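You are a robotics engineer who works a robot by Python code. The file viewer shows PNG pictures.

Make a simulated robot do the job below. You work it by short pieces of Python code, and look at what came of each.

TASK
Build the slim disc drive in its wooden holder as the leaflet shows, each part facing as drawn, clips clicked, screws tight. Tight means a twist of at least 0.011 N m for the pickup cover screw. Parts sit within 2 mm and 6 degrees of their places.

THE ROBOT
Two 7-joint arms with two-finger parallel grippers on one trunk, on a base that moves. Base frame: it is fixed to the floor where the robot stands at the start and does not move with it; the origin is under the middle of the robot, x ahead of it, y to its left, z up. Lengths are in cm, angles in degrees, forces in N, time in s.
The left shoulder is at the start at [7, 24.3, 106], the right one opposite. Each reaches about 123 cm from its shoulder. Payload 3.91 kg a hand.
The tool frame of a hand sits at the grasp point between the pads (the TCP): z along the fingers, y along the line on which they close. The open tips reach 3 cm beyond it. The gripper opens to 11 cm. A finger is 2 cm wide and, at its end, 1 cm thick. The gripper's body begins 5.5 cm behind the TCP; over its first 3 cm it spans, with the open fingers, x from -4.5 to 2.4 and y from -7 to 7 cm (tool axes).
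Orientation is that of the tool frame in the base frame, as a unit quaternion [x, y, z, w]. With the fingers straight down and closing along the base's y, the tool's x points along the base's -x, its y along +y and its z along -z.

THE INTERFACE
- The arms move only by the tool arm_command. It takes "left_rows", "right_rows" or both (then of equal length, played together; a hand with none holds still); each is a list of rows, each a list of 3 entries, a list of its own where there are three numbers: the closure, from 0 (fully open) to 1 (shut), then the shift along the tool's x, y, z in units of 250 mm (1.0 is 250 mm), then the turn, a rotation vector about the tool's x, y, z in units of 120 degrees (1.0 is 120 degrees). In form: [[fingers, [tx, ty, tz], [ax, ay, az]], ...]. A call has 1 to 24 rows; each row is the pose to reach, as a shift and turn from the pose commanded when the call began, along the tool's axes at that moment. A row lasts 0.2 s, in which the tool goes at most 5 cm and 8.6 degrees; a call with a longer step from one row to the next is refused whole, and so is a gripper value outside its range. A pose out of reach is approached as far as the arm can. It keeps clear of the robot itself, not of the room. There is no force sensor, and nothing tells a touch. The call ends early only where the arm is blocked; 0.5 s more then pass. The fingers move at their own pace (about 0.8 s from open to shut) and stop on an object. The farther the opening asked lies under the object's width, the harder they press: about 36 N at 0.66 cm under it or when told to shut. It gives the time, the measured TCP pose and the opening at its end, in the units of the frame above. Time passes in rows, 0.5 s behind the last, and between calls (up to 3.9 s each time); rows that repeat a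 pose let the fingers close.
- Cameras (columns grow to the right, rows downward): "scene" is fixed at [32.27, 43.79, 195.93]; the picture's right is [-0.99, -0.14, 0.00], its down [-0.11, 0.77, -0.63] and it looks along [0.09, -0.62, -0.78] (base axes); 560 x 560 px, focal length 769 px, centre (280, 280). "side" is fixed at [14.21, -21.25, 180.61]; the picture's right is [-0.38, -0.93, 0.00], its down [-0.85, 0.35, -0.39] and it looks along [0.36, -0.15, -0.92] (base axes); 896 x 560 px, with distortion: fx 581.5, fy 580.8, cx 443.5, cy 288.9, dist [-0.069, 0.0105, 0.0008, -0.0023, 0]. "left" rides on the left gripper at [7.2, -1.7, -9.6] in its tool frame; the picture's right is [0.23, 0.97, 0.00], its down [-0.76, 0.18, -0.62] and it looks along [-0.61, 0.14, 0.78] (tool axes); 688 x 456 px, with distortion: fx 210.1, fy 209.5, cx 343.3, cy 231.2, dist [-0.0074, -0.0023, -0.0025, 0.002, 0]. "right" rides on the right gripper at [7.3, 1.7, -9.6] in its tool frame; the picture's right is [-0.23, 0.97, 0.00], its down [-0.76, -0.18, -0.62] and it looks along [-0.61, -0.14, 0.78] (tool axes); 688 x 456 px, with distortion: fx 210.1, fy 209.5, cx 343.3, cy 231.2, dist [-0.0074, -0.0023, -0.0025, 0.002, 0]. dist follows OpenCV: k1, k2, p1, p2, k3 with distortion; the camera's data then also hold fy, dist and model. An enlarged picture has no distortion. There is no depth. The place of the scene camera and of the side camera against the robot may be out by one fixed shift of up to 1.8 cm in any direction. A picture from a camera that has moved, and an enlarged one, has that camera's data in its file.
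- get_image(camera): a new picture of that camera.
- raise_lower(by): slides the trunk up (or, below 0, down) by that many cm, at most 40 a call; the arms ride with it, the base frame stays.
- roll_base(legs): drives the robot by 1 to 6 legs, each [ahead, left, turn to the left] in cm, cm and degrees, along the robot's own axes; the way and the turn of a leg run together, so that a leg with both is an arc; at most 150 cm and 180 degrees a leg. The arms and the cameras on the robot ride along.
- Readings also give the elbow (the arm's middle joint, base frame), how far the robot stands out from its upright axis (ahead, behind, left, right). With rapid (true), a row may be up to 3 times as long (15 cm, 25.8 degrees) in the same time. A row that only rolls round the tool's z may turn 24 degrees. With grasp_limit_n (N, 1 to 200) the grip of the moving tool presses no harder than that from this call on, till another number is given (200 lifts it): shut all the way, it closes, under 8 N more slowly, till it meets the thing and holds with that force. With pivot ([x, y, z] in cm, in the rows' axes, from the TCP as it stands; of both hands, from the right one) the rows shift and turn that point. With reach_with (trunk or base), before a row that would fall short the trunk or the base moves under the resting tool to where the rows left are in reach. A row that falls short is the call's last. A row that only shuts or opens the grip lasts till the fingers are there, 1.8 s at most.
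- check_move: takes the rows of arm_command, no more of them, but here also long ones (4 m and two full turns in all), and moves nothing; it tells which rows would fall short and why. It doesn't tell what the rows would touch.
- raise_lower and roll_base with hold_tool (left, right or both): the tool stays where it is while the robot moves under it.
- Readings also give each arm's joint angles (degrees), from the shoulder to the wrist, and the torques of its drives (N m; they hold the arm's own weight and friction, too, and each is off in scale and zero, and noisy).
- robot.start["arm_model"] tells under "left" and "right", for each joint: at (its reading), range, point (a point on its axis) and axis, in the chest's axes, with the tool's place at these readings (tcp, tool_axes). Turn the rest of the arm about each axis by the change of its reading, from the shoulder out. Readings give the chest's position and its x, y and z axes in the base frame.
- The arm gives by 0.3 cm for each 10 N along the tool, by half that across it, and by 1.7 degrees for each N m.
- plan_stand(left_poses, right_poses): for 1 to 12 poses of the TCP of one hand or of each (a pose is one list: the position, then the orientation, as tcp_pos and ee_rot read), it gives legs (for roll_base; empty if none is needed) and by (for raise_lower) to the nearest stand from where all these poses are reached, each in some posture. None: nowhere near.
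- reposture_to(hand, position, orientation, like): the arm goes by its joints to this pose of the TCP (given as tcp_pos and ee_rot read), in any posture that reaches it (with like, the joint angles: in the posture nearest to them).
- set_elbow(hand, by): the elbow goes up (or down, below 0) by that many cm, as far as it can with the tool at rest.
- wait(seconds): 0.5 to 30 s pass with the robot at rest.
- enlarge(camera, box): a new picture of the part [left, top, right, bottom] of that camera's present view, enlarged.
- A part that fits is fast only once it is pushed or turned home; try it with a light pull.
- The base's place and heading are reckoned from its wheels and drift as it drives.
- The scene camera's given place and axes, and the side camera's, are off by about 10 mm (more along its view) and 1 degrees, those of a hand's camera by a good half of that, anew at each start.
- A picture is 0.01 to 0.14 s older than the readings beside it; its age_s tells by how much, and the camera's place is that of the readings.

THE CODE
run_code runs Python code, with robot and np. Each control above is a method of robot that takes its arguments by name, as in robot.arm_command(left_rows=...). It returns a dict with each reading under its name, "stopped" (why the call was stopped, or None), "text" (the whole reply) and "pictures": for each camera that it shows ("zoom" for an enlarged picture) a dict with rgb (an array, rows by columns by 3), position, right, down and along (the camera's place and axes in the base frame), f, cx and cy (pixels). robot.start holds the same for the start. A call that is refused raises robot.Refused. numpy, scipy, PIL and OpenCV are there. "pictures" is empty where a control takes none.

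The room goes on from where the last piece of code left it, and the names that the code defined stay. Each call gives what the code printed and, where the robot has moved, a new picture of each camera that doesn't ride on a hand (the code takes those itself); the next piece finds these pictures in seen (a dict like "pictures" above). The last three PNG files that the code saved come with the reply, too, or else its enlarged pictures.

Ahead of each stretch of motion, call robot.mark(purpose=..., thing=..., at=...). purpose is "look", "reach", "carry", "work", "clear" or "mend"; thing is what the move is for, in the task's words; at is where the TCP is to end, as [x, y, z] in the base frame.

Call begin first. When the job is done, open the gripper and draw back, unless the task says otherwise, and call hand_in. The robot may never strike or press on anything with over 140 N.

Request:
begin()

```text
The code runs in /workdir/runs/start0.
t: 0.0
left_tcp_pos: [85.37, -12.3, 111.16]
left_ee_rot: [0.001, 1.0, 0.0, 0.0]
left_width: 11.04
left_joint angles: [100.5, 9.6, -77.9, 71.7, -84.6, 105.9, -116.0]
left_joint torques: [68.01, -0.19, 27.73, 2.05, -0.26, 0.19, -0.57]
left_elbow: [59.9, 29.83, 116.65]
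right_tcp_pos: [54.35, -71.83, 108.43]
right_ee_rot: [0.0, 1.0, 0.0, 0.0]
right_width: 10.98
right_joint angles: [-27.6, 87.5, 54.6, 104.7, 94.6, -116.2, 14.1]
right_joint torques: [15.27, 34.41, 19.6, 3.3, -0.85, -0.54, 0.44]
right_elbow: [9.12, -78.43, 105.74]
trunk travel left (down, up): [-50.5, 43.5]
robot x, y, heading: [0.12, -0.21, -0.1]
stands out: [91.2, 27.0, 38.1, 86.2]
chest position: [0.86, -0.67, 105.86]
chest axes: [[1.0, 0.0, -0.0084], [0.0, 1.0, 0.0052], [0.0084, -0.0052, 1.0]]
at 0 s; pictures: scene, side
```

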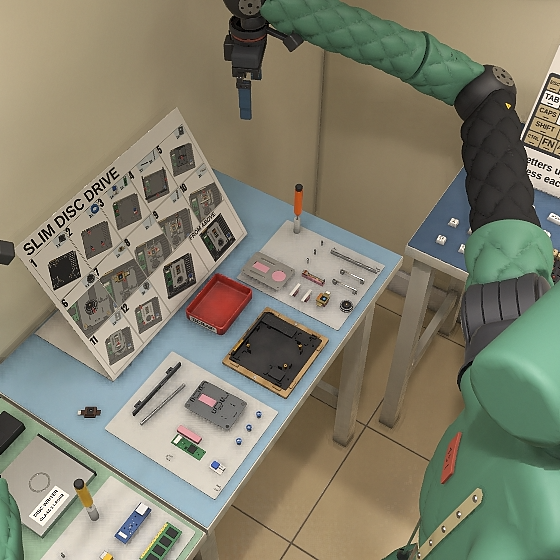

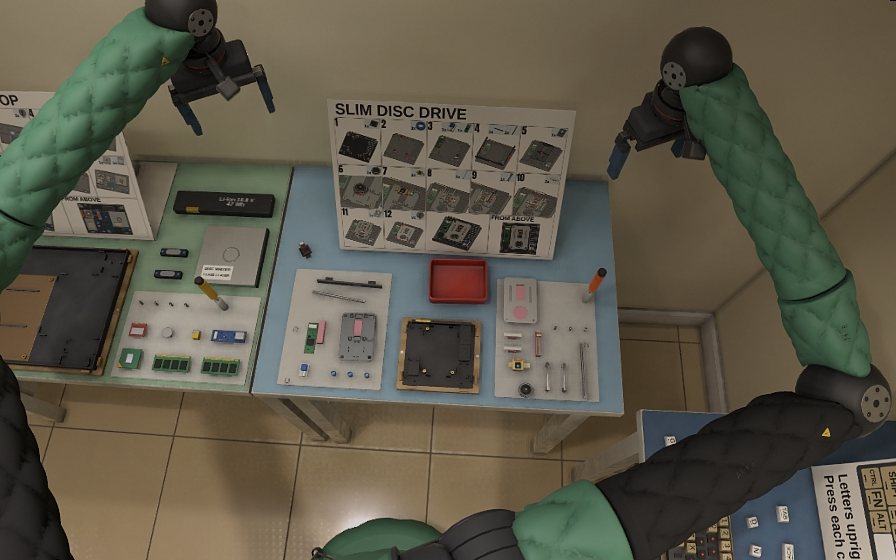

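```python
import json
print(robot.start.keys())
for k,v in robot.start.items():
    if k not in('pictures','text'): print(k, v)
from PIL import Image
def save(p,name): Image.fromarray(p['rgb'] if isinstance(p,dict) else p).save(name)
r=robot.enlarge(camera='side', box=[325,95,455,185])
print(r['pictures']['zoom']['rgb'].shape, {k:v for k,v in r['pictures']['zoom'].items() if k!='rgb'})
save(r['pictures']['zoom'],'a.png')
r=robot.enlarge(camera='side', box=[450,95,580,185])
save(r['pictures']['zoom'],'b.png')
r=robot.enlarge(camera='side', box=[325,90,585,265])
save(r['pictures']['zoom'],'c.png')
```

```text
dict_keys(['stopped', 'text', 't', 'left_tcp_pos', 'left_ee_rot', 'left_width', 'left_joint angles', 'left_joint torques', 'left_elbow', 'right_tcp_pos', 'right_ee_rot', 'right_width', 'right_joint angles', 'right_joint torques', 'right_elbow', 'trunk travel left (down, up)', 'robot x, y, heading', 'stands out', 'chest position', 'chest axes', 'pictures', 'arm_model'])
stopped None
t 0.0
left_tcp_pos [85.37, -12.3, 111.16]
left_ee_rot [0.001, 1.0, 0.0, 0.0]
left_width 11.04
left_joint angles [100.5, 9.6, -77.9, 71.7, -84.6, 105.9, -116.0]
left_joint torques [68.01, -0.19, 27.73, 2.05, -0.26, 0.19, -0.57]
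left_elbow [59.9, 29.83, 116.65]
right_tcp_pos [54.35, -71.83, 108.43]
right_ee_rot [0.0, 1.0, 0.0, 0.0]
right_width 10.98
right_joint angles [-27.6, 87.5, 54.6, 104.7, 94.6, -116.2, 14.1]
right_joint torques [15.27, 34.41, 19.6, 3.3, -0.85, -0.54, 0.44]
right_elbow [9.12, -78.43, 105.74]
trunk travel left (down, up) [-50.5, 43.5]
robot x, y, heading [0.12, -0.21, -0.1]
stands out [91.2, 27.0, 38.1, 86.2]
chest position [0.86, -0.67, 105.86]
chest axes [[1.0, 0.0, -0.0084], [0.0, 1.0, 0.0052], [0.0084, -0.0052, 1.0]]
arm_model {'left': {'at': [100.45, 9.6, -77.89, 71.75, -84.57, 105.87, -115.98], 'range': [[-66.0, 170.0], [-23.0, 147.0], [-147.0, 147.0], [2.0, 144.0], [-164.0, 164.0], [-115.0, 115.0], [-172.0, 172.0]], 'point': [[6.1, 16.14, 0.04], [6.11, 24.8, 0.0], [21.81, 27.53, 3.02], [58.91, 30.3, 10.96], [68.85, 18.24, 15.94], [83.02, -11.01, 25.72], [83.11, -11.06, 20.22]], 'axis': [[0.0, -1.0, 0.0052], [-0.1897, 0.0051, 0.9818], [-0.9681, -0.1677, -0.1862], [0.2198, -0.2118, -0.9523], [-0.4174, 0.8618, -0.288], [0.8986, 0.4387, 0.0105], [-0.0161, 0.009, 0.9998]], 'slides': [False, False, False, False, False, False, False], 'tcp': [83.32, -11.19, 6.72], 'tool_axes': [[-0.9999, -0.0008, -0.0161], [-0.0007, 1.0, -0.0091], [0.0161, -0.009, -0.9998]]}, 'right': {'at': [-27.62, 87.54, 54.6, 104.69, 94.58, -116.24, 14.05], 'range': [[-66.0, 170.0], [-23.0, 147.0], [-147.0, 147.0], [2.0, 144.0], [-164.0, 164.0], [-115.0, 115.0], [-172.0, 172.0]], 'point': [[6.1, -15.03, 0.21], [6.1, -23.69, 0.25], [5.78, -39.91, -0.28], [8.33, -77.86, 0.18], [22.88, -77.93, 7.75], [52.17, -70.4, 23.16], [52.26, -70.46, 17.66]], 'axis': [[0.0, -1.0, 0.0052], [-0.8899, 0.0024, 0.4561], [-0.0196, -0.9993, -0.033], [-0.4615, -0.0202, 0.8869], [0.8629, 0.2218, 0.4541], [0.2421, -0.9702, 0.0139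], [0.0164, -0.0102, -0.9998]], 'slides': [False, False, False, False, False, False, False], 'tcp': [52.49, -70.6, 4.17], 'tool_axes': [[-0.9999, 0.0005, -0.0164], [0.0007, 0.9999, -0.0102], [0.0164, -0.0102, -0.9998]]}}
(563, 896, 3) {'position': array([ 14.21, -21.25, 180.61]), 'right': array([-0.3778, -0.9259,  0.    ]), 'down': array([-0.8529,  0.348 , -0.3891]), 'along': array([ 0.3602, -0.147 , -0.9212]), 'f': 3562.7, 'cx': 778.1, 'cy': 1202.0, 'age_s': 0.104}
at 0 s; pictures: a.png, b.png, c.png
```

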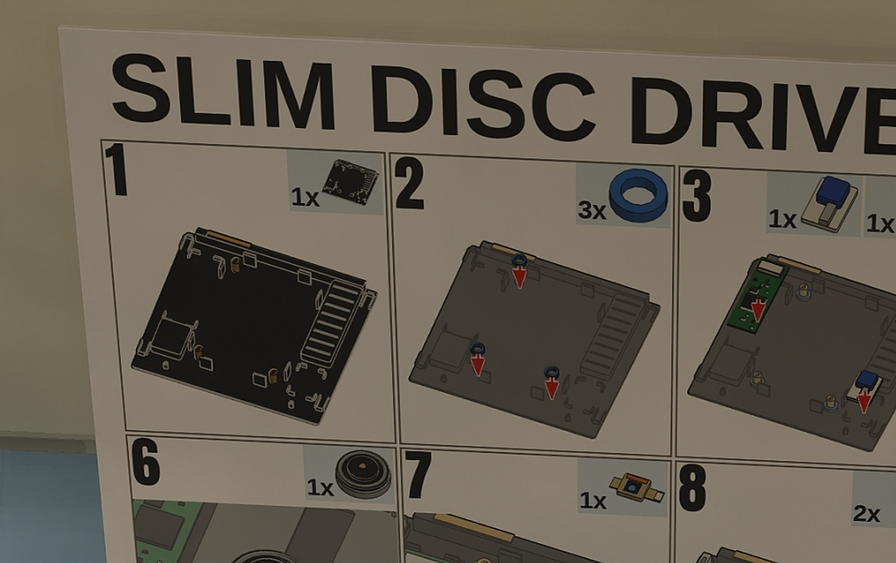

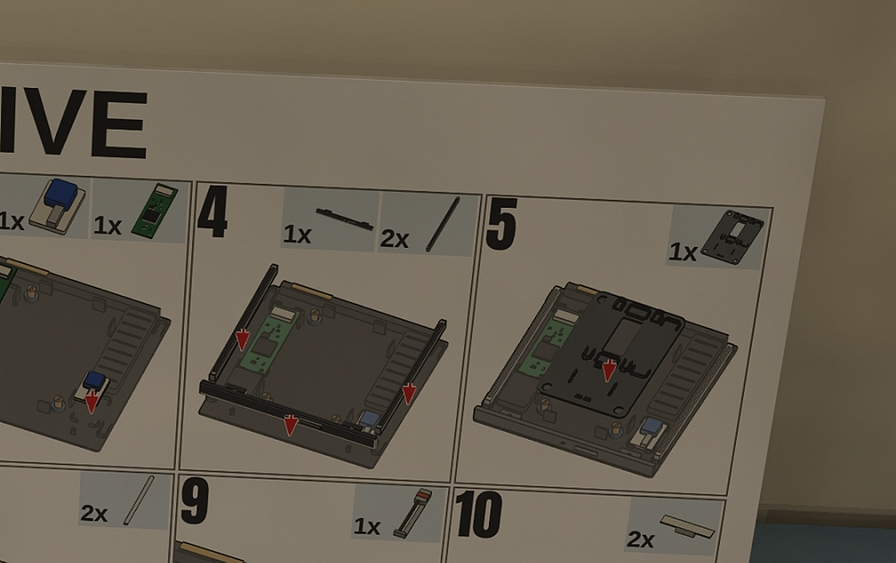

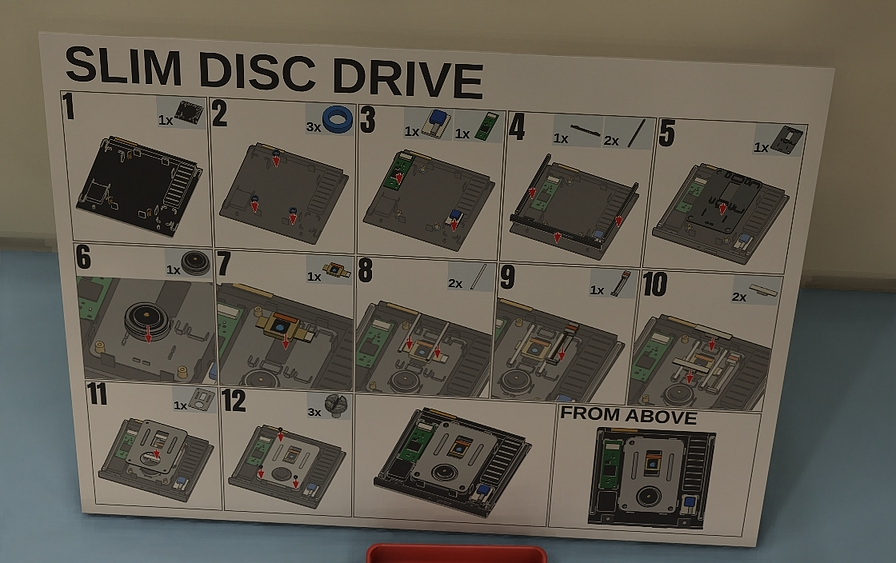

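```python
import cv2
def zoom(cam,box,name=None,gain=1.0):
    r=robot.enlarge(camera=cam, box=box)
    p=r['pictures']['zoom']
    if name:
        im=np.clip(p['rgb'].astype(float)*gain,0,255).astype(np.uint8)
        Image.fromarray(im).save(name)
    return p
zoom('side',[333,115,430,170],'a.png',1.6)
zoom('side',[423,115,520,172],'b.png',1.6)
zoom('side',[480,120,577,178],'c.png',1.6)
```

```text
at 0 s; pictures: a.png, b.png, c.png
```

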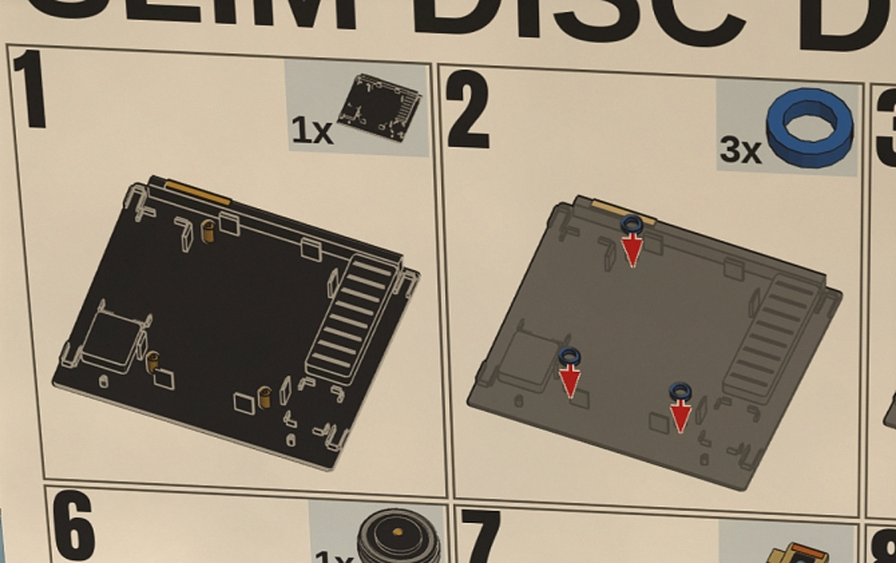

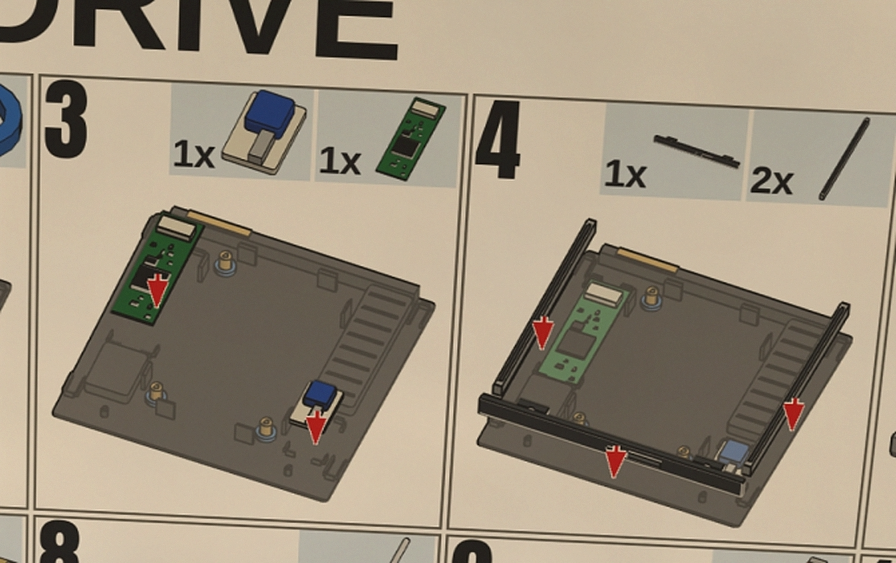

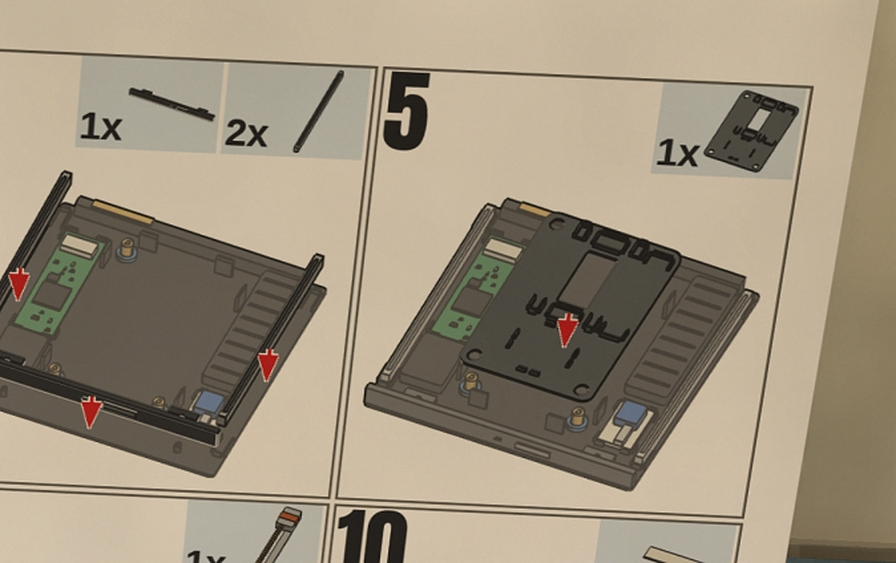

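```python
zoom('side',[335,160,432,215],'a.png',1.6)
zoom('side',[420,162,517,217],'b.png',1.6)
zoom('side',[475,166,572,222],'c.png',1.6)
```

```text
at 0 s; pictures: a.png, b.png, c.png
```

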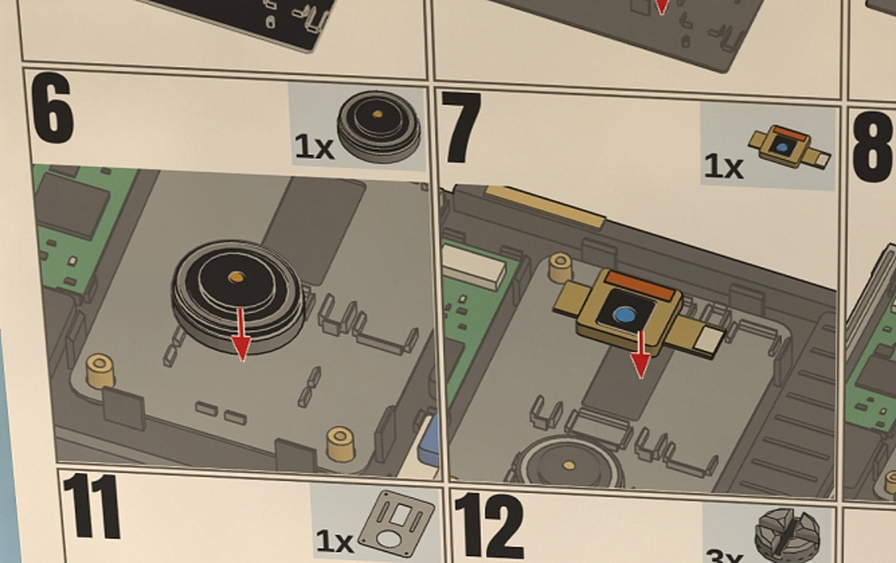

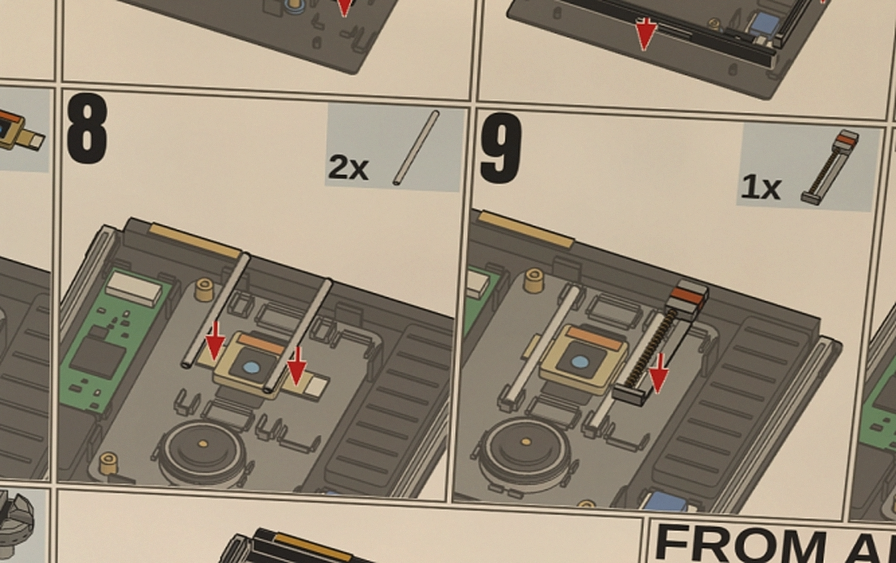

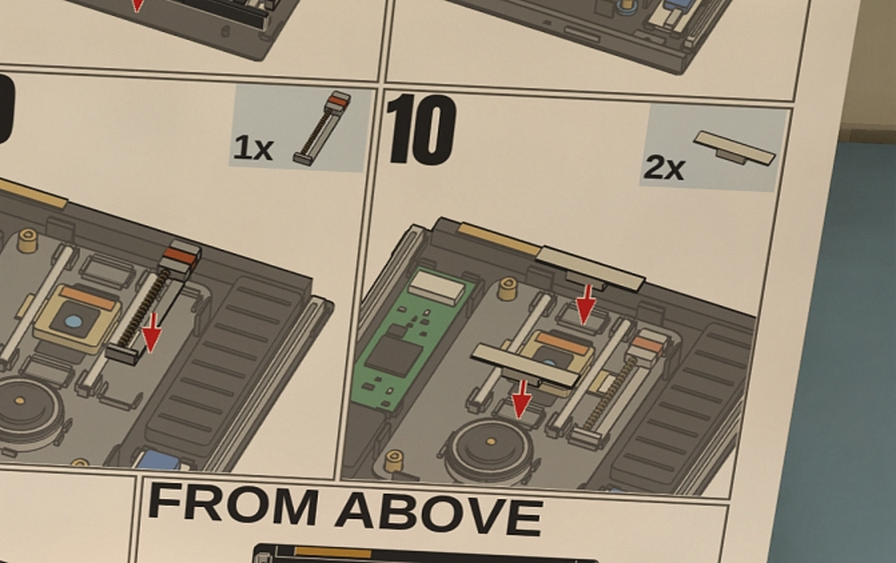

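```python
zoom('side',[338,202,430,256],'a.png',1.6)
zoom('side',[420,207,500,257],'b.png',1.6)
zoom('side',[485,210,565,260],'c.png',1.6)
```

```text
at 0 s; pictures: a.png, b.png, c.png
```

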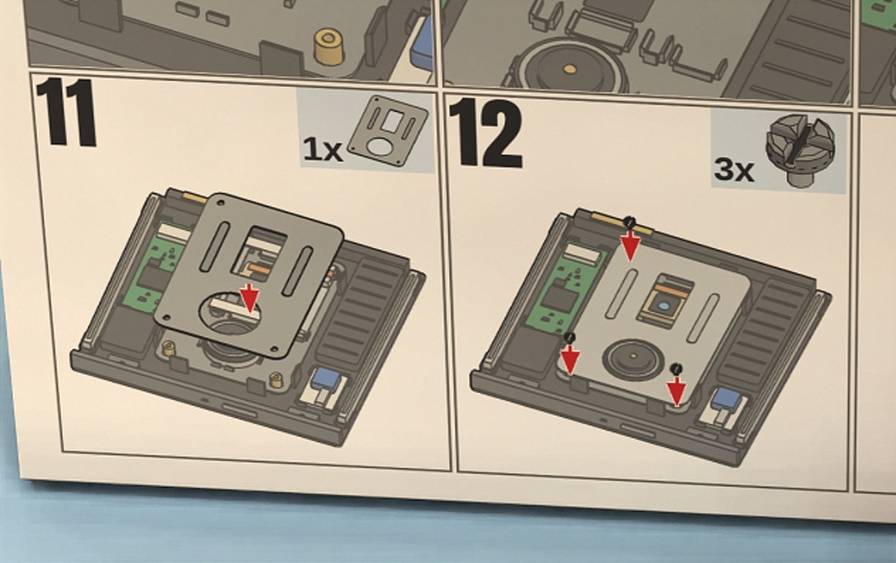

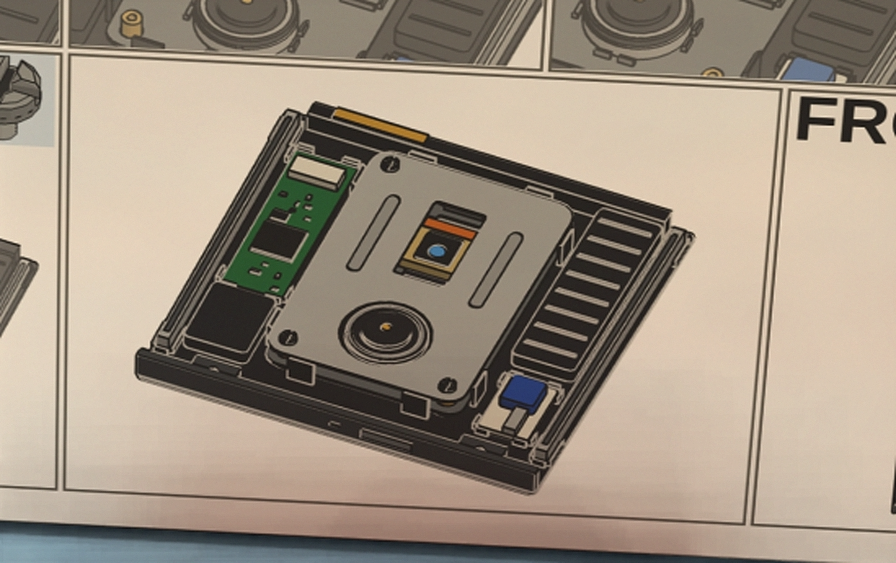

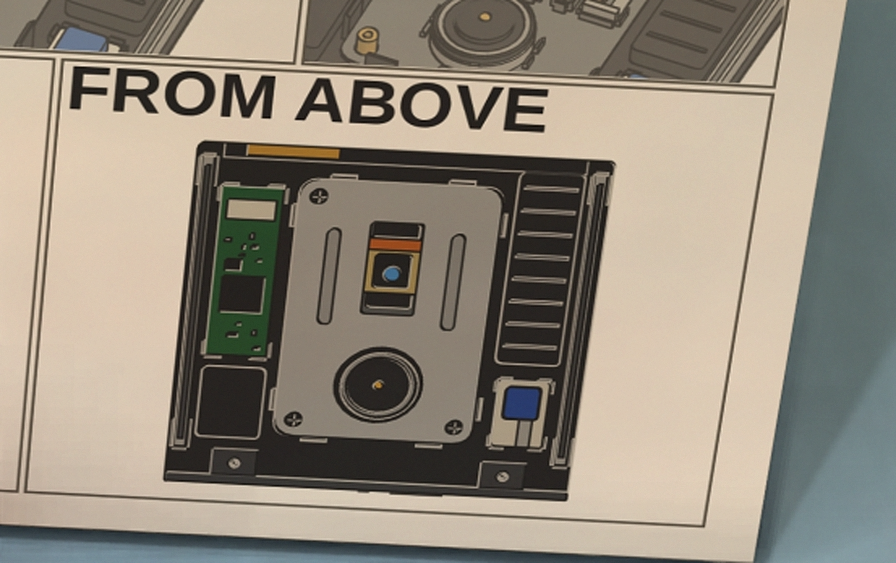

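```python
zoom('side',[265,255,405,395],'a.png',1.4)
zoom('side',[380,305,505,400],'b.png',1.6)
zoom('side',[485,262,625,410],'c.png',1.4)
```

```text
at 0 s; pictures: a.png, b.png, c.png
```

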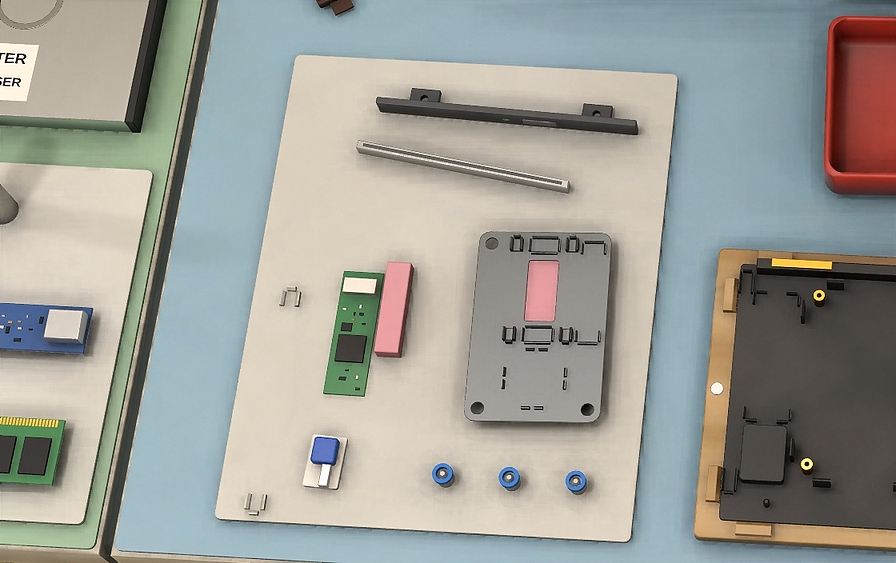

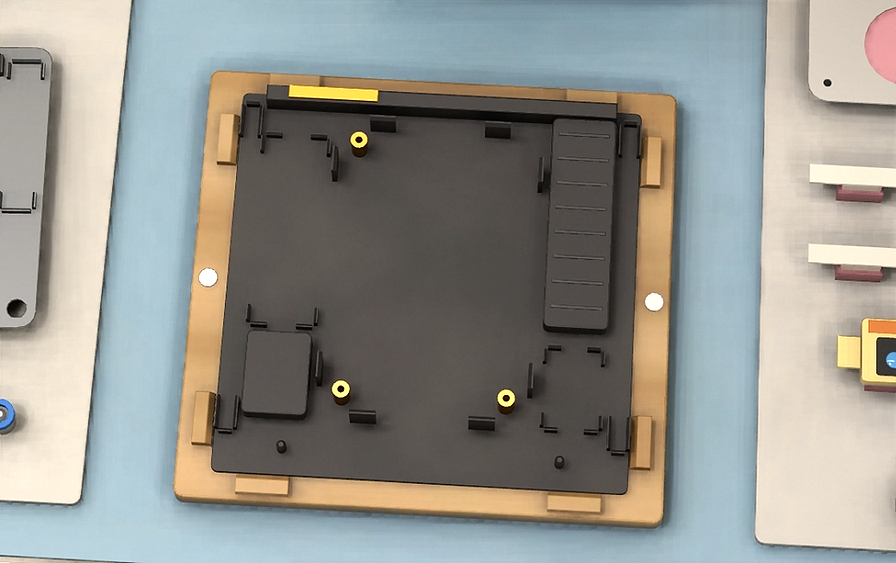

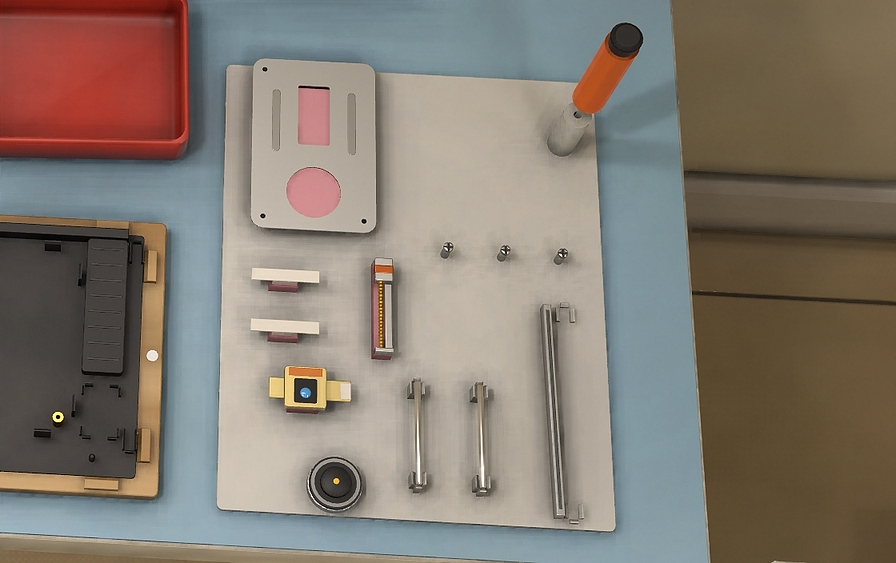

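```python
zoom('scene',[100,345,285,505],'a.png',1.2)
zoom('scene',[215,295,335,405],'b.png',1.4)
zoom('scene',[230,180,395,335],'c.png',1.2)
```

```text
at 0 s; pictures: a.png, b.png, c.png
```

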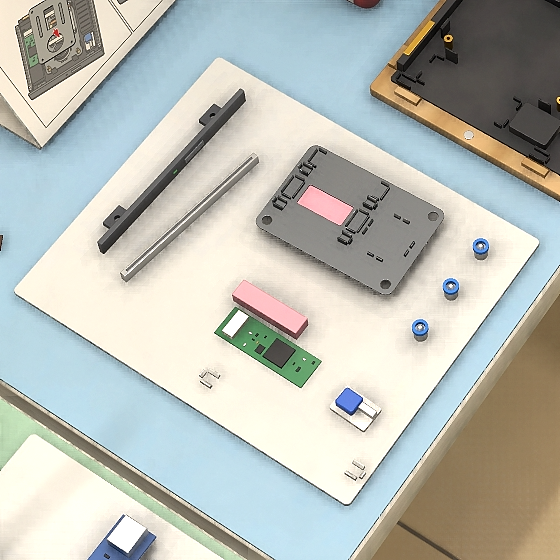

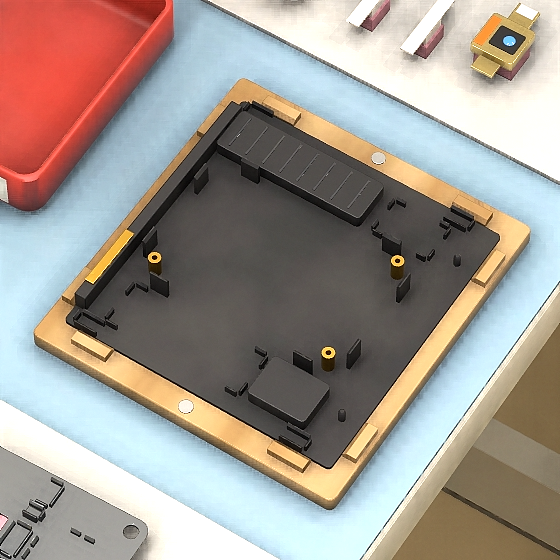

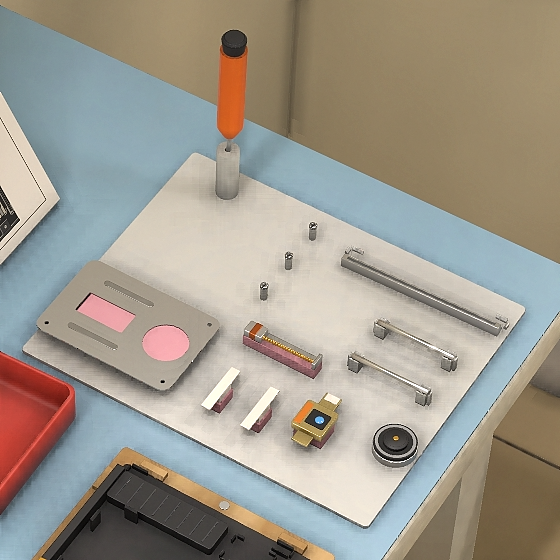

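```python
import time
from scipy.spatial.transform import Rotation as Rot
from scipy.optimize import least_squares
np.set_printoptions(precision=3,suppress=True,linewidth=160)
def ray(p,u,v):
    d=np.array(p['along'])+np.array(p['right'])*(u-p['cx'])/p['f']+np.array(p['down'])*(v-p['cy'])/p['f']
    return np.array(p['position'],float), d/np.linalg.norm(d)
def proj(p,X):
    d=np.array(X,float)-np.array(p['position'])
    z=d@np.array(p['along'])
    return np.stack([p['cx']+p['f']*(d@np.array(p['right']))/z, p['cy']+p['f']*(d@np.array(p['down']))/z],-1)
def onz(p,u,v,z):
    o,d=ray(p,u,v); return o+d*(z-o[2])/d[2]
def tri(obs):
    A=np.zeros((3,3));b=np.zeros(3)
    for p,u,v in obs:
        o,d=ray(p,u,v);M=np.eye(3)-np.outer(d,d);A+=M;b+=M@o
    X=np.linalg.solve(A,b)
    res=[np.linalg.norm(np.cross(X-ray(p,u,v)[0],ray(p,u,v)[1])) for p,u,v in obs]
    return X,np.array(res)
sH=zoom('side',[380,305,505,400]); cH=zoom('scene',[215,295,335,405])
sL=zoom('side',[265,255,405,395]); cL=zoom('scene',[100,345,285,505])
sR=zoom('side',[485,262,625,410]); cR=zoom('scene',[230,180,395,335])
for n,a,b in [('wl',(208,277),(186,407)),('wr',(654,301),(378,158)),('p1',(359,140),(154,257)),('p2',(341,389),(328,352)),('p3',(506,398),(397,261))]:
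    print(n,tri([(sH,*a),(cH,*b)]))
for n,a,b in [('d1',(442,474),(420,327)),('d2',(509,477),(451,286)),('d3',(576,481),(481,245)),('matFL',(217,518),(347,504)),('matFR',(631,541),(539,243)),('matBL',(297,56),(14,291)),('matBR',(677,75),(219,58))]:
    print(n,tri([(sL,*a),(cL,*b)]))
for n,a,b in [('s1',(448,247),(264,286)),('s2',(505,250),(289,256)),('s3',(563,253),(313,226)),('spindle',(336,481),(396,438)),('lens',(305,392),(319,420)),('drv',(626,38),(234,38)),('matFR',(614,530),(524,310)),('matFL',(218,508),(367,527))]:
    print(n,tri([(sR,*a),(cR,*b)]))
print(robot.start['text'])
print([m for m in dir(robot) if not m.startswith('_')])
```

```text
wl (array([ 45.624, -25.956,  80.337]), array([0.747, 0.747]))
wr (array([ 39.838, -38.216,  80.441]), array([0.805, 0.805]))
p1 (array([ 47.709, -31.75 ,  81.34 ]), array([0.81, 0.81]))
p2 (array([ 40.556, -28.342,  81.533]), array([0.763, 0.763]))
p3 (array([ 38.47 , -32.773,  81.522]), array([0.775, 0.775]))
d1 (array([ 46.323, -13.328,  80.88 ]), array([0.707, 0.707]))
d2 (array([ 45.069, -16.012,  80.873]), array([0.693, 0.693]))
d3 (array([ 43.789, -18.691,  80.952]), array([0.72, 0.72]))
matFL (array([48.534, -3.408, 79.719]), array([0.693, 0.693]))
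matFR (array([ 40.713, -20.005,  79.609]), array([0.723, 0.723]))
matBL (array([ 69.199, -13.123,  79.283]), array([0.781, 0.781]))
matBR (array([ 61.325, -29.751,  79.349]), array([0.805, 0.805]))
s1 (array([ 39.357, -53.528,  80.94 ]), array([0.891, 0.891]))
s2 (array([ 38.175, -55.998,  80.955]), array([0.888, 0.888]))
s3 (array([ 37.009, -58.534,  80.926]), array([0.908, 0.908]))
spindle (array([ 30.956, -43.504,  81.206]), array([0.811, 0.811]))
lens (array([ 35.267, -43.922,  81.484]), array([0.82, 0.82]))
drv (array([ 42.338, -61.574,  92.52 ]), array([0.892, 0.892]))
matFR (array([ 24.301, -54.699,  79.981]), array([0.885, 0.885]))
matFL (array([ 32.031, -38.133,  80.1  ]), array([0.787, 0.787]))
t: 0.0
left_tcp_pos: [85.37, -12.3, 111.16]
left_ee_rot: [0.001, 1.0, 0.0, 0.0]
left_width: 11.04
left_joint angles: [100.5, 9.6, -77.9, 71.7, -84.6, 105.9, -116.0]
left_joint torques: [68.01, -0.19, 27.73, 2.05, -0.26, 0.19, -0.57]
left_elbow: [59.9, 29.83, 116.65]
right_tcp_pos: [54.35, -71.83, 108.43]
right_ee_rot: [0.0, 1.0, 0.0, 0.0]
right_width: 10.98
right_joint angles: [-27.6, 87.5, 54.6, 104.7, 94.6, -116.2, 14.1]
right_joint torques: [15.27, 34.41, 19.6, 3.3, -0.85, -0.54, 0.44]
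right_elbow: [9.12, -78.43, 105.74]
trunk travel left (down, up): [-50.5, 43.5]
robot x, y, heading: [0.12, -0.21, -0.1]
stands out: [91.2, 27.0, 38.1, 86.2]
chest position: [0.86, -0.67, 105.86]
chest axes: [[1.0, 0.0, -0.0084], [0.0, 1.0, 0.0052], [0.0084, -0.0052, 1.0]]
['Refused', 'start']
at 0 s; pictures: 023_zoom.png, 024_zoom.png, 025_zoom.png
```

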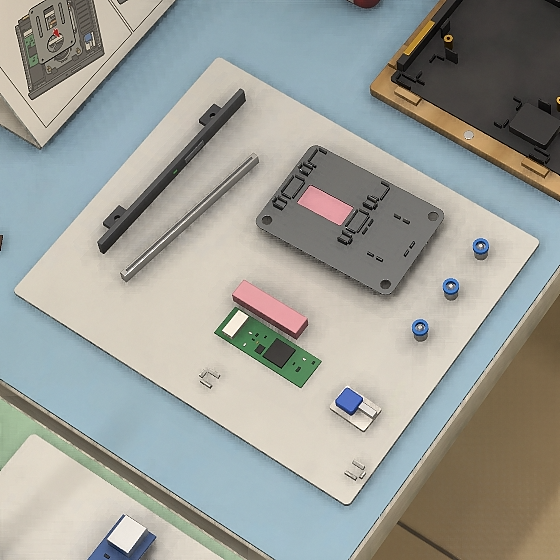

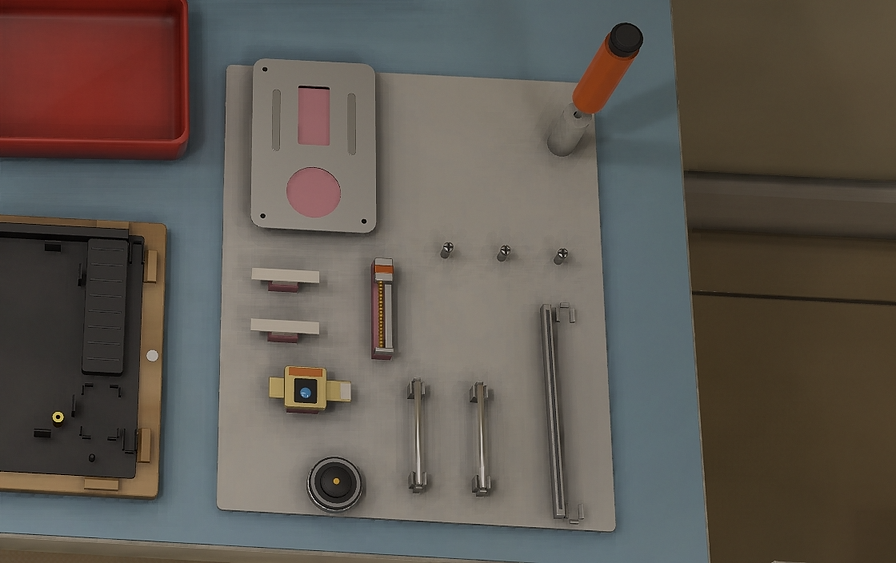

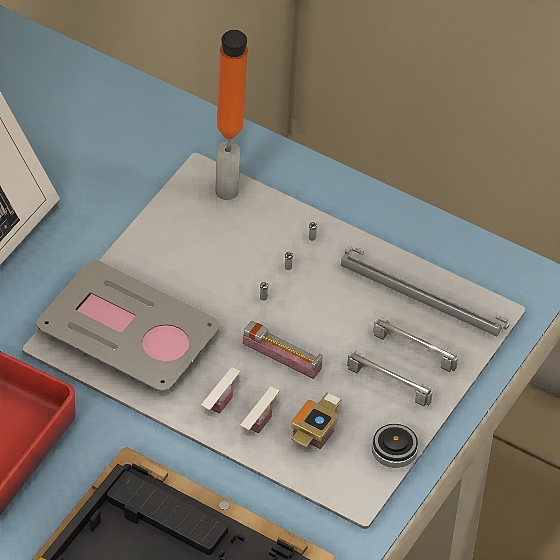

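```python
r=robot.get_image(camera='left'); pl0=r['pictures']['left']; print(r['text']); print({k:v for k,v in pl0.items() if k!='rgb'})
r=robot.get_image(camera='right'); pr0=r['pictures']['right']; print(r['text'])
save(np.vstack([pl0['rgb'],pr0['rgb']]),'a.png')
zoom('side',[150,20,290,145],'b.png',1.6)
zoom('side',[590,70,730,190],'c.png',1.6)
```

```text
taken
{'position': array([ 78.02, -14.12, 120.61]), 'right': array([-0.23 ,  0.973,  0.002]), 'down': array([0.762, 0.178, 0.623]), 'along': array([ 0.606,  0.144, -0.783]), 'f': 210.1, 'cx': 343.3, 'cy': 231.2, 'fy': 209.5, 'dist': array([-0.007, -0.002, -0.003,  0.002,  0.   ]), 'model': 'radial', 'age_s': 0.031}
taken
at 0 s; pictures: a.png, b.png, c.png
```

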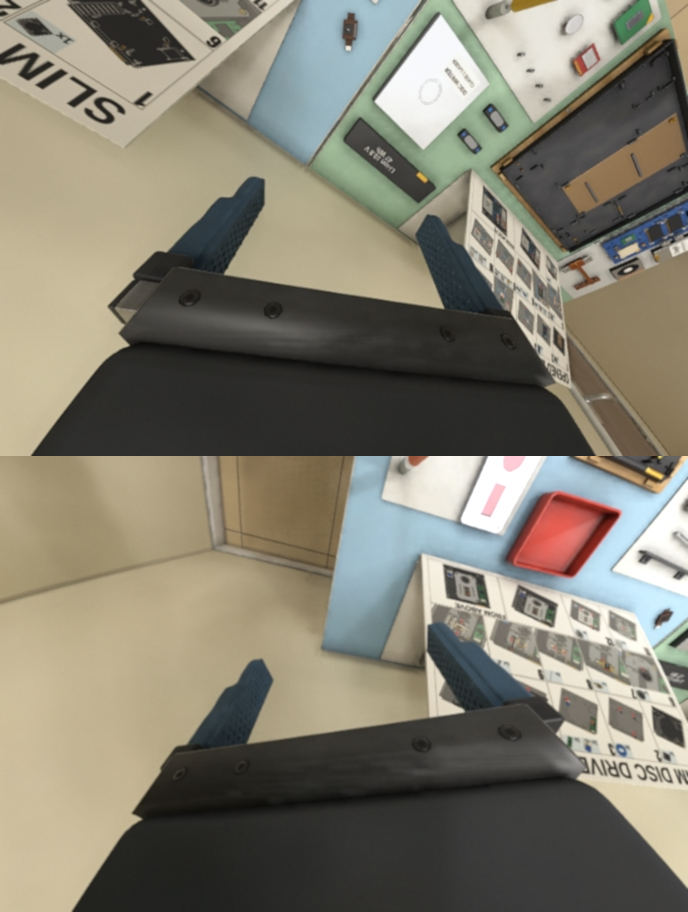

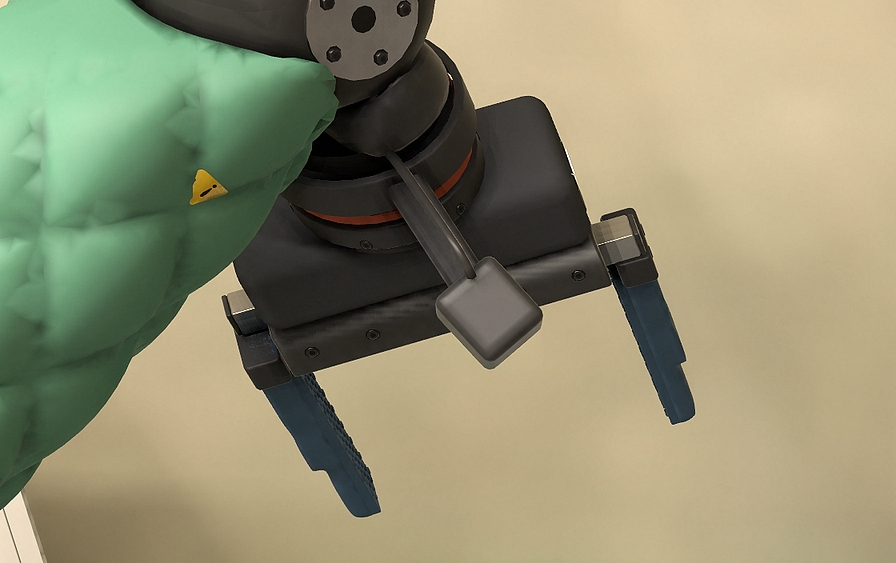

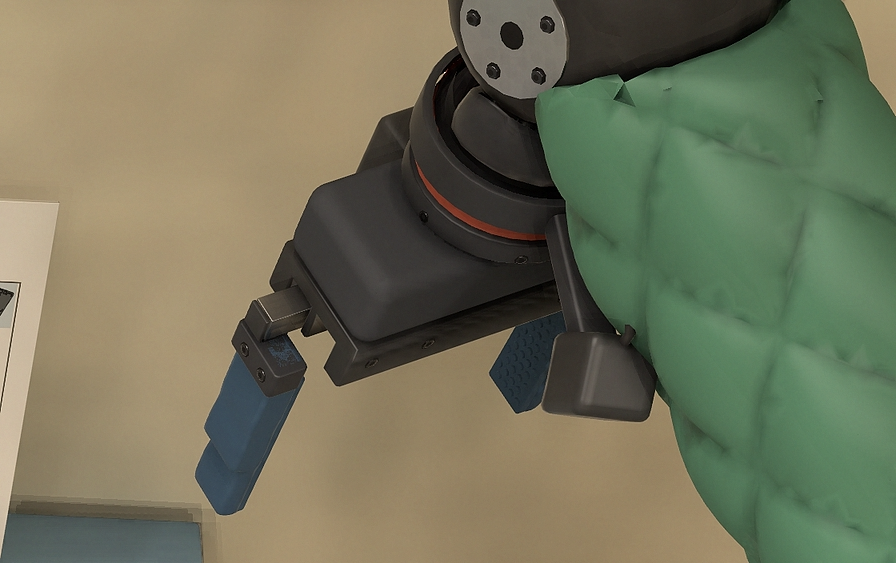

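```python
a=zoom('left',[195,160,309,236]); b=zoom('left',[385,195,499,271])
print(a['rgb'].shape,{k:v for k,v in a.items() if k!='rgb'})
c=zoom('right',[200,185,314,261]); d=zoom('right',[390,150,504,226])
save(np.hstack([a['rgb'],b['rgb']]),'a.png');save(np.hstack([c['rgb'],d['rgb']]),'b.png')
ftips0=dict(la=a,lb=b,ra=c,rb=d)
e=zoom('scene',[215,50,285,130],'c.png',1.5)
```

```text
(452, 688, 3) {'position': array([ 78.02, -14.12, 120.61]), 'right': array([-0.23 ,  0.973,  0.002]), 'down': array([0.762, 0.178, 0.623]), 'along': array([ 0.606,  0.144, -0.783]), 'f': 1239.4, 'cx': 886.6, 'cy': 421.9, 'age_s': 0.031}
at 0 s; pictures: a.png, b.png, c.png
```

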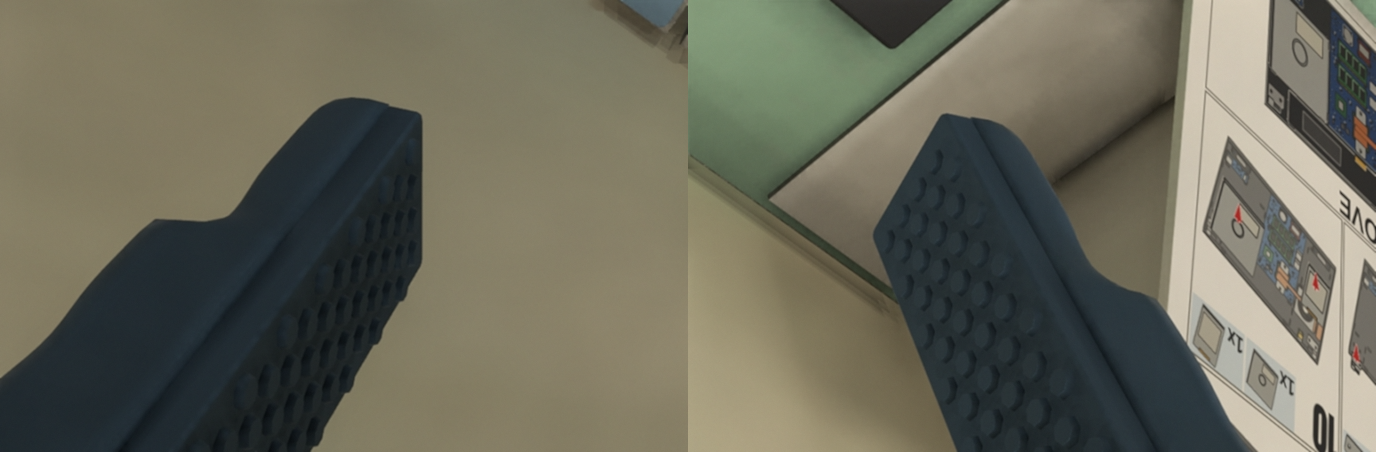

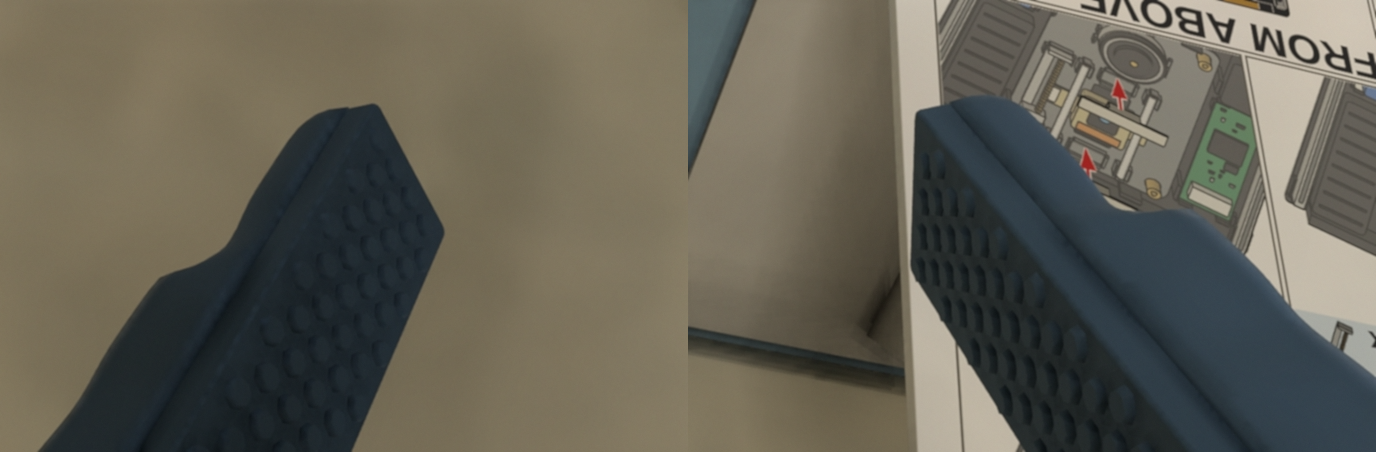

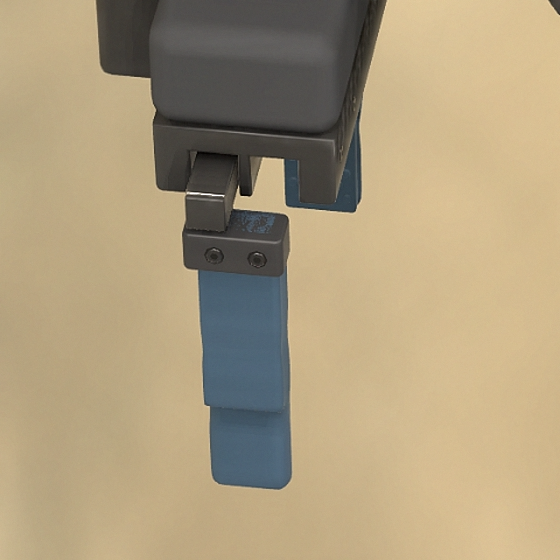

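```python
def mosaic(cam,box,Z=6):
    W,H={'side':(896,560),'scene':(560,560),'left':(688,456),'right':(688,456)}[cam]
    tw,th=W/Z,H/Z
    l,t,r_,b=box
    nx=max(1,int(np.ceil((r_-l-tw)/(tw*0.88)))+1); ny=max(1,int(np.ceil((b-t-th)/(th*0.88)))+1)
    xs=np.linspace(l,max(l,r_-tw),nx); ys=np.linspace(t,max(t,b-th),ny)
    tiles=[]
    for y in ys:
        for x in xs:
            x0=int(min(max(0,round(x)),W-round(tw))); y0=int(min(max(0,round(y)),H-round(th)))
            tiles.append(robot.enlarge(camera=cam,box=[x0,y0,x0+int(round(tw)),y0+int(round(th))])['pictures']['zoom'])
    f=float(np.round(np.median([p['f'] for p in tiles])))
    ext=np.array([[(0-p['cx'])/p['f'],(0-p['cy'])/p['f'],(p['rgb'].shape[1]-p['cx'])/p['f'],(p['rgb'].shape[0]-p['cy'])/p['f']] for p in tiles])
    cx=-np.floor(ext[:,0].min()*f); cy=-np.floor(ext[:,1].min()*f)
    w=int(ext[:,2].max()*f+cx); h=int(ext[:,3].max()*f+cy)
    acc=np.zeros((h,w,3),np.float32); ws=np.zeros((h,w),np.float32)
    for p in tiles:
        s=f/p['f']; M=np.array([[s,0,cx-s*p['cx']],[0,s,cy-s*p['cy']]])
        hh,ww=p['rgb'].shape[:2]
        wt=np.minimum.outer(np.minimum(np.arange(hh),hh-1-np.arange(hh)),np.minimum(np.arange(ww),ww-1-np.arange(ww))).astype(np.float32)
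        wt=np.clip(wt-2,0,40)**2
        im=cv2.warpAffine(p['rgb'].astype(np.float32),M,(w,h),flags=cv2.INTER_CUBIC); w_=cv2.warpAffine(wt,M,(w,h))
        ov=(ws>20)&(w_>20)
        if ov.sum()>500:
            g=(acc[ov]/ws[ov][:,None]).mean(0)/im[ov].mean(0); im=im*g
        acc+=im*w_[...,None]; ws+=w_
    out=acc/np.maximum(ws,1e-6)[...,None]
    out*=235/max(1,np.percentile(out[ws>0].max(-1),99.5))
    q={k:tiles[0][k] for k in('position','right','down','along')}
    q.update(rgb=np.clip(out,0,255).astype(np.uint8),f=f,cx=cx,cy=cy,cam=cam)
    return q
t0=time.time()
S0=mosaic('side',[265,250,630,415]); C0=mosaic('scene',[70,175,410,510])
LF=mosaic('side',[325,95,585,262])
print(time.time()-t0,S0['rgb'].shape,C0['rgb'].shape)
save(S0,'a.png');save(C0,'b.png')
def qz(yaw): return (Rot.from_euler('z',yaw,degrees=True)*Rot.from_quat([0,1,0,0]))
for hand in('left','right'):
    for nm,P in [('damper',(46,-13,83.5)),('bezel',(62,-20,83)),('holder',(43,-32,83.5)),('spindle',(31,-43.5,83.5)),('rail2',(30,-56,83)),('drv',(42,-61,103))]:
        out=[]
        for yaw in(-25,65,-115):
            pose=list(P)+list(qz(yaw).as_quat())
            r=robot.plan_stand(**{hand+'_poses':[pose]})
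            out.append(r['text'].replace('\n',' '))
        print(hand,nm,out)
```

```text
32.90603423118591 (1002, 2202, 3) (2017, 2047, 3)
left damper ['legs: [] by: 0.0', 'legs: [] by: 0.0', 'legs: [] by: 0.0']
left bezel ['legs: [] by: 0.0', 'legs: [] by: 0.0', 'legs: [] by: 0.0']
left holder ['legs: [] by: 0.0', 'legs: [] by: 0.0', 'legs: [] by: 0.0']
left spindle ['legs: [] by: 0.0', 'legs: [] by: 0.0', 'legs: [] by: 0.0']
left rail2 ['legs: [[0.0, 0.0, -15.0]] by: 0.0', 'legs: [[0.0, 0.0, -15.0]] by: 0.0', 'legs: [[0.0, 0.0, -15.0]] by: 0.0']
left drv ['legs: [[0.0, -15.0, 0.0]] by: 0.0', 'legs: [[0.0, -15.0, 0.0]] by: 0.0', 'legs: [[0.0, -15.0, 0.0]] by: 0.0']
right damper ['legs: [] by: 0.0', 'legs: [] by: 0.0', 'legs: [] by: 0.0']
right bezel ['legs: [] by: 0.0', 'legs: [] by: 0.0', 'legs: [] by: 0.0']
right holder ['legs: [[-7.5, 0.0, 0.0]] by: 0.0', 'legs: [[-7.5, 0.0, 0.0]] by: 0.0', 'legs: [[-7.5, 0.0, 0.0]] by: 0.0']
right spindle ['legs: [[-7.5, 7.5, 0.0]] by: 0.0', 'legs: [[-7.5, 7.5, 0.0]] by: 0.0', 'legs: [[-7.5, 7.5, 0.0]] by: 0.0']
right rail2 ['legs: [] by: 0.0', 'legs: [] by: 0.0', 'legs: [] by: 0.0']
right drv ['legs: [] by: 0.0', 'legs: [] by: 0.0', 'legs: [] by: 0.0']
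at 0 s; pictures: scene, side
```

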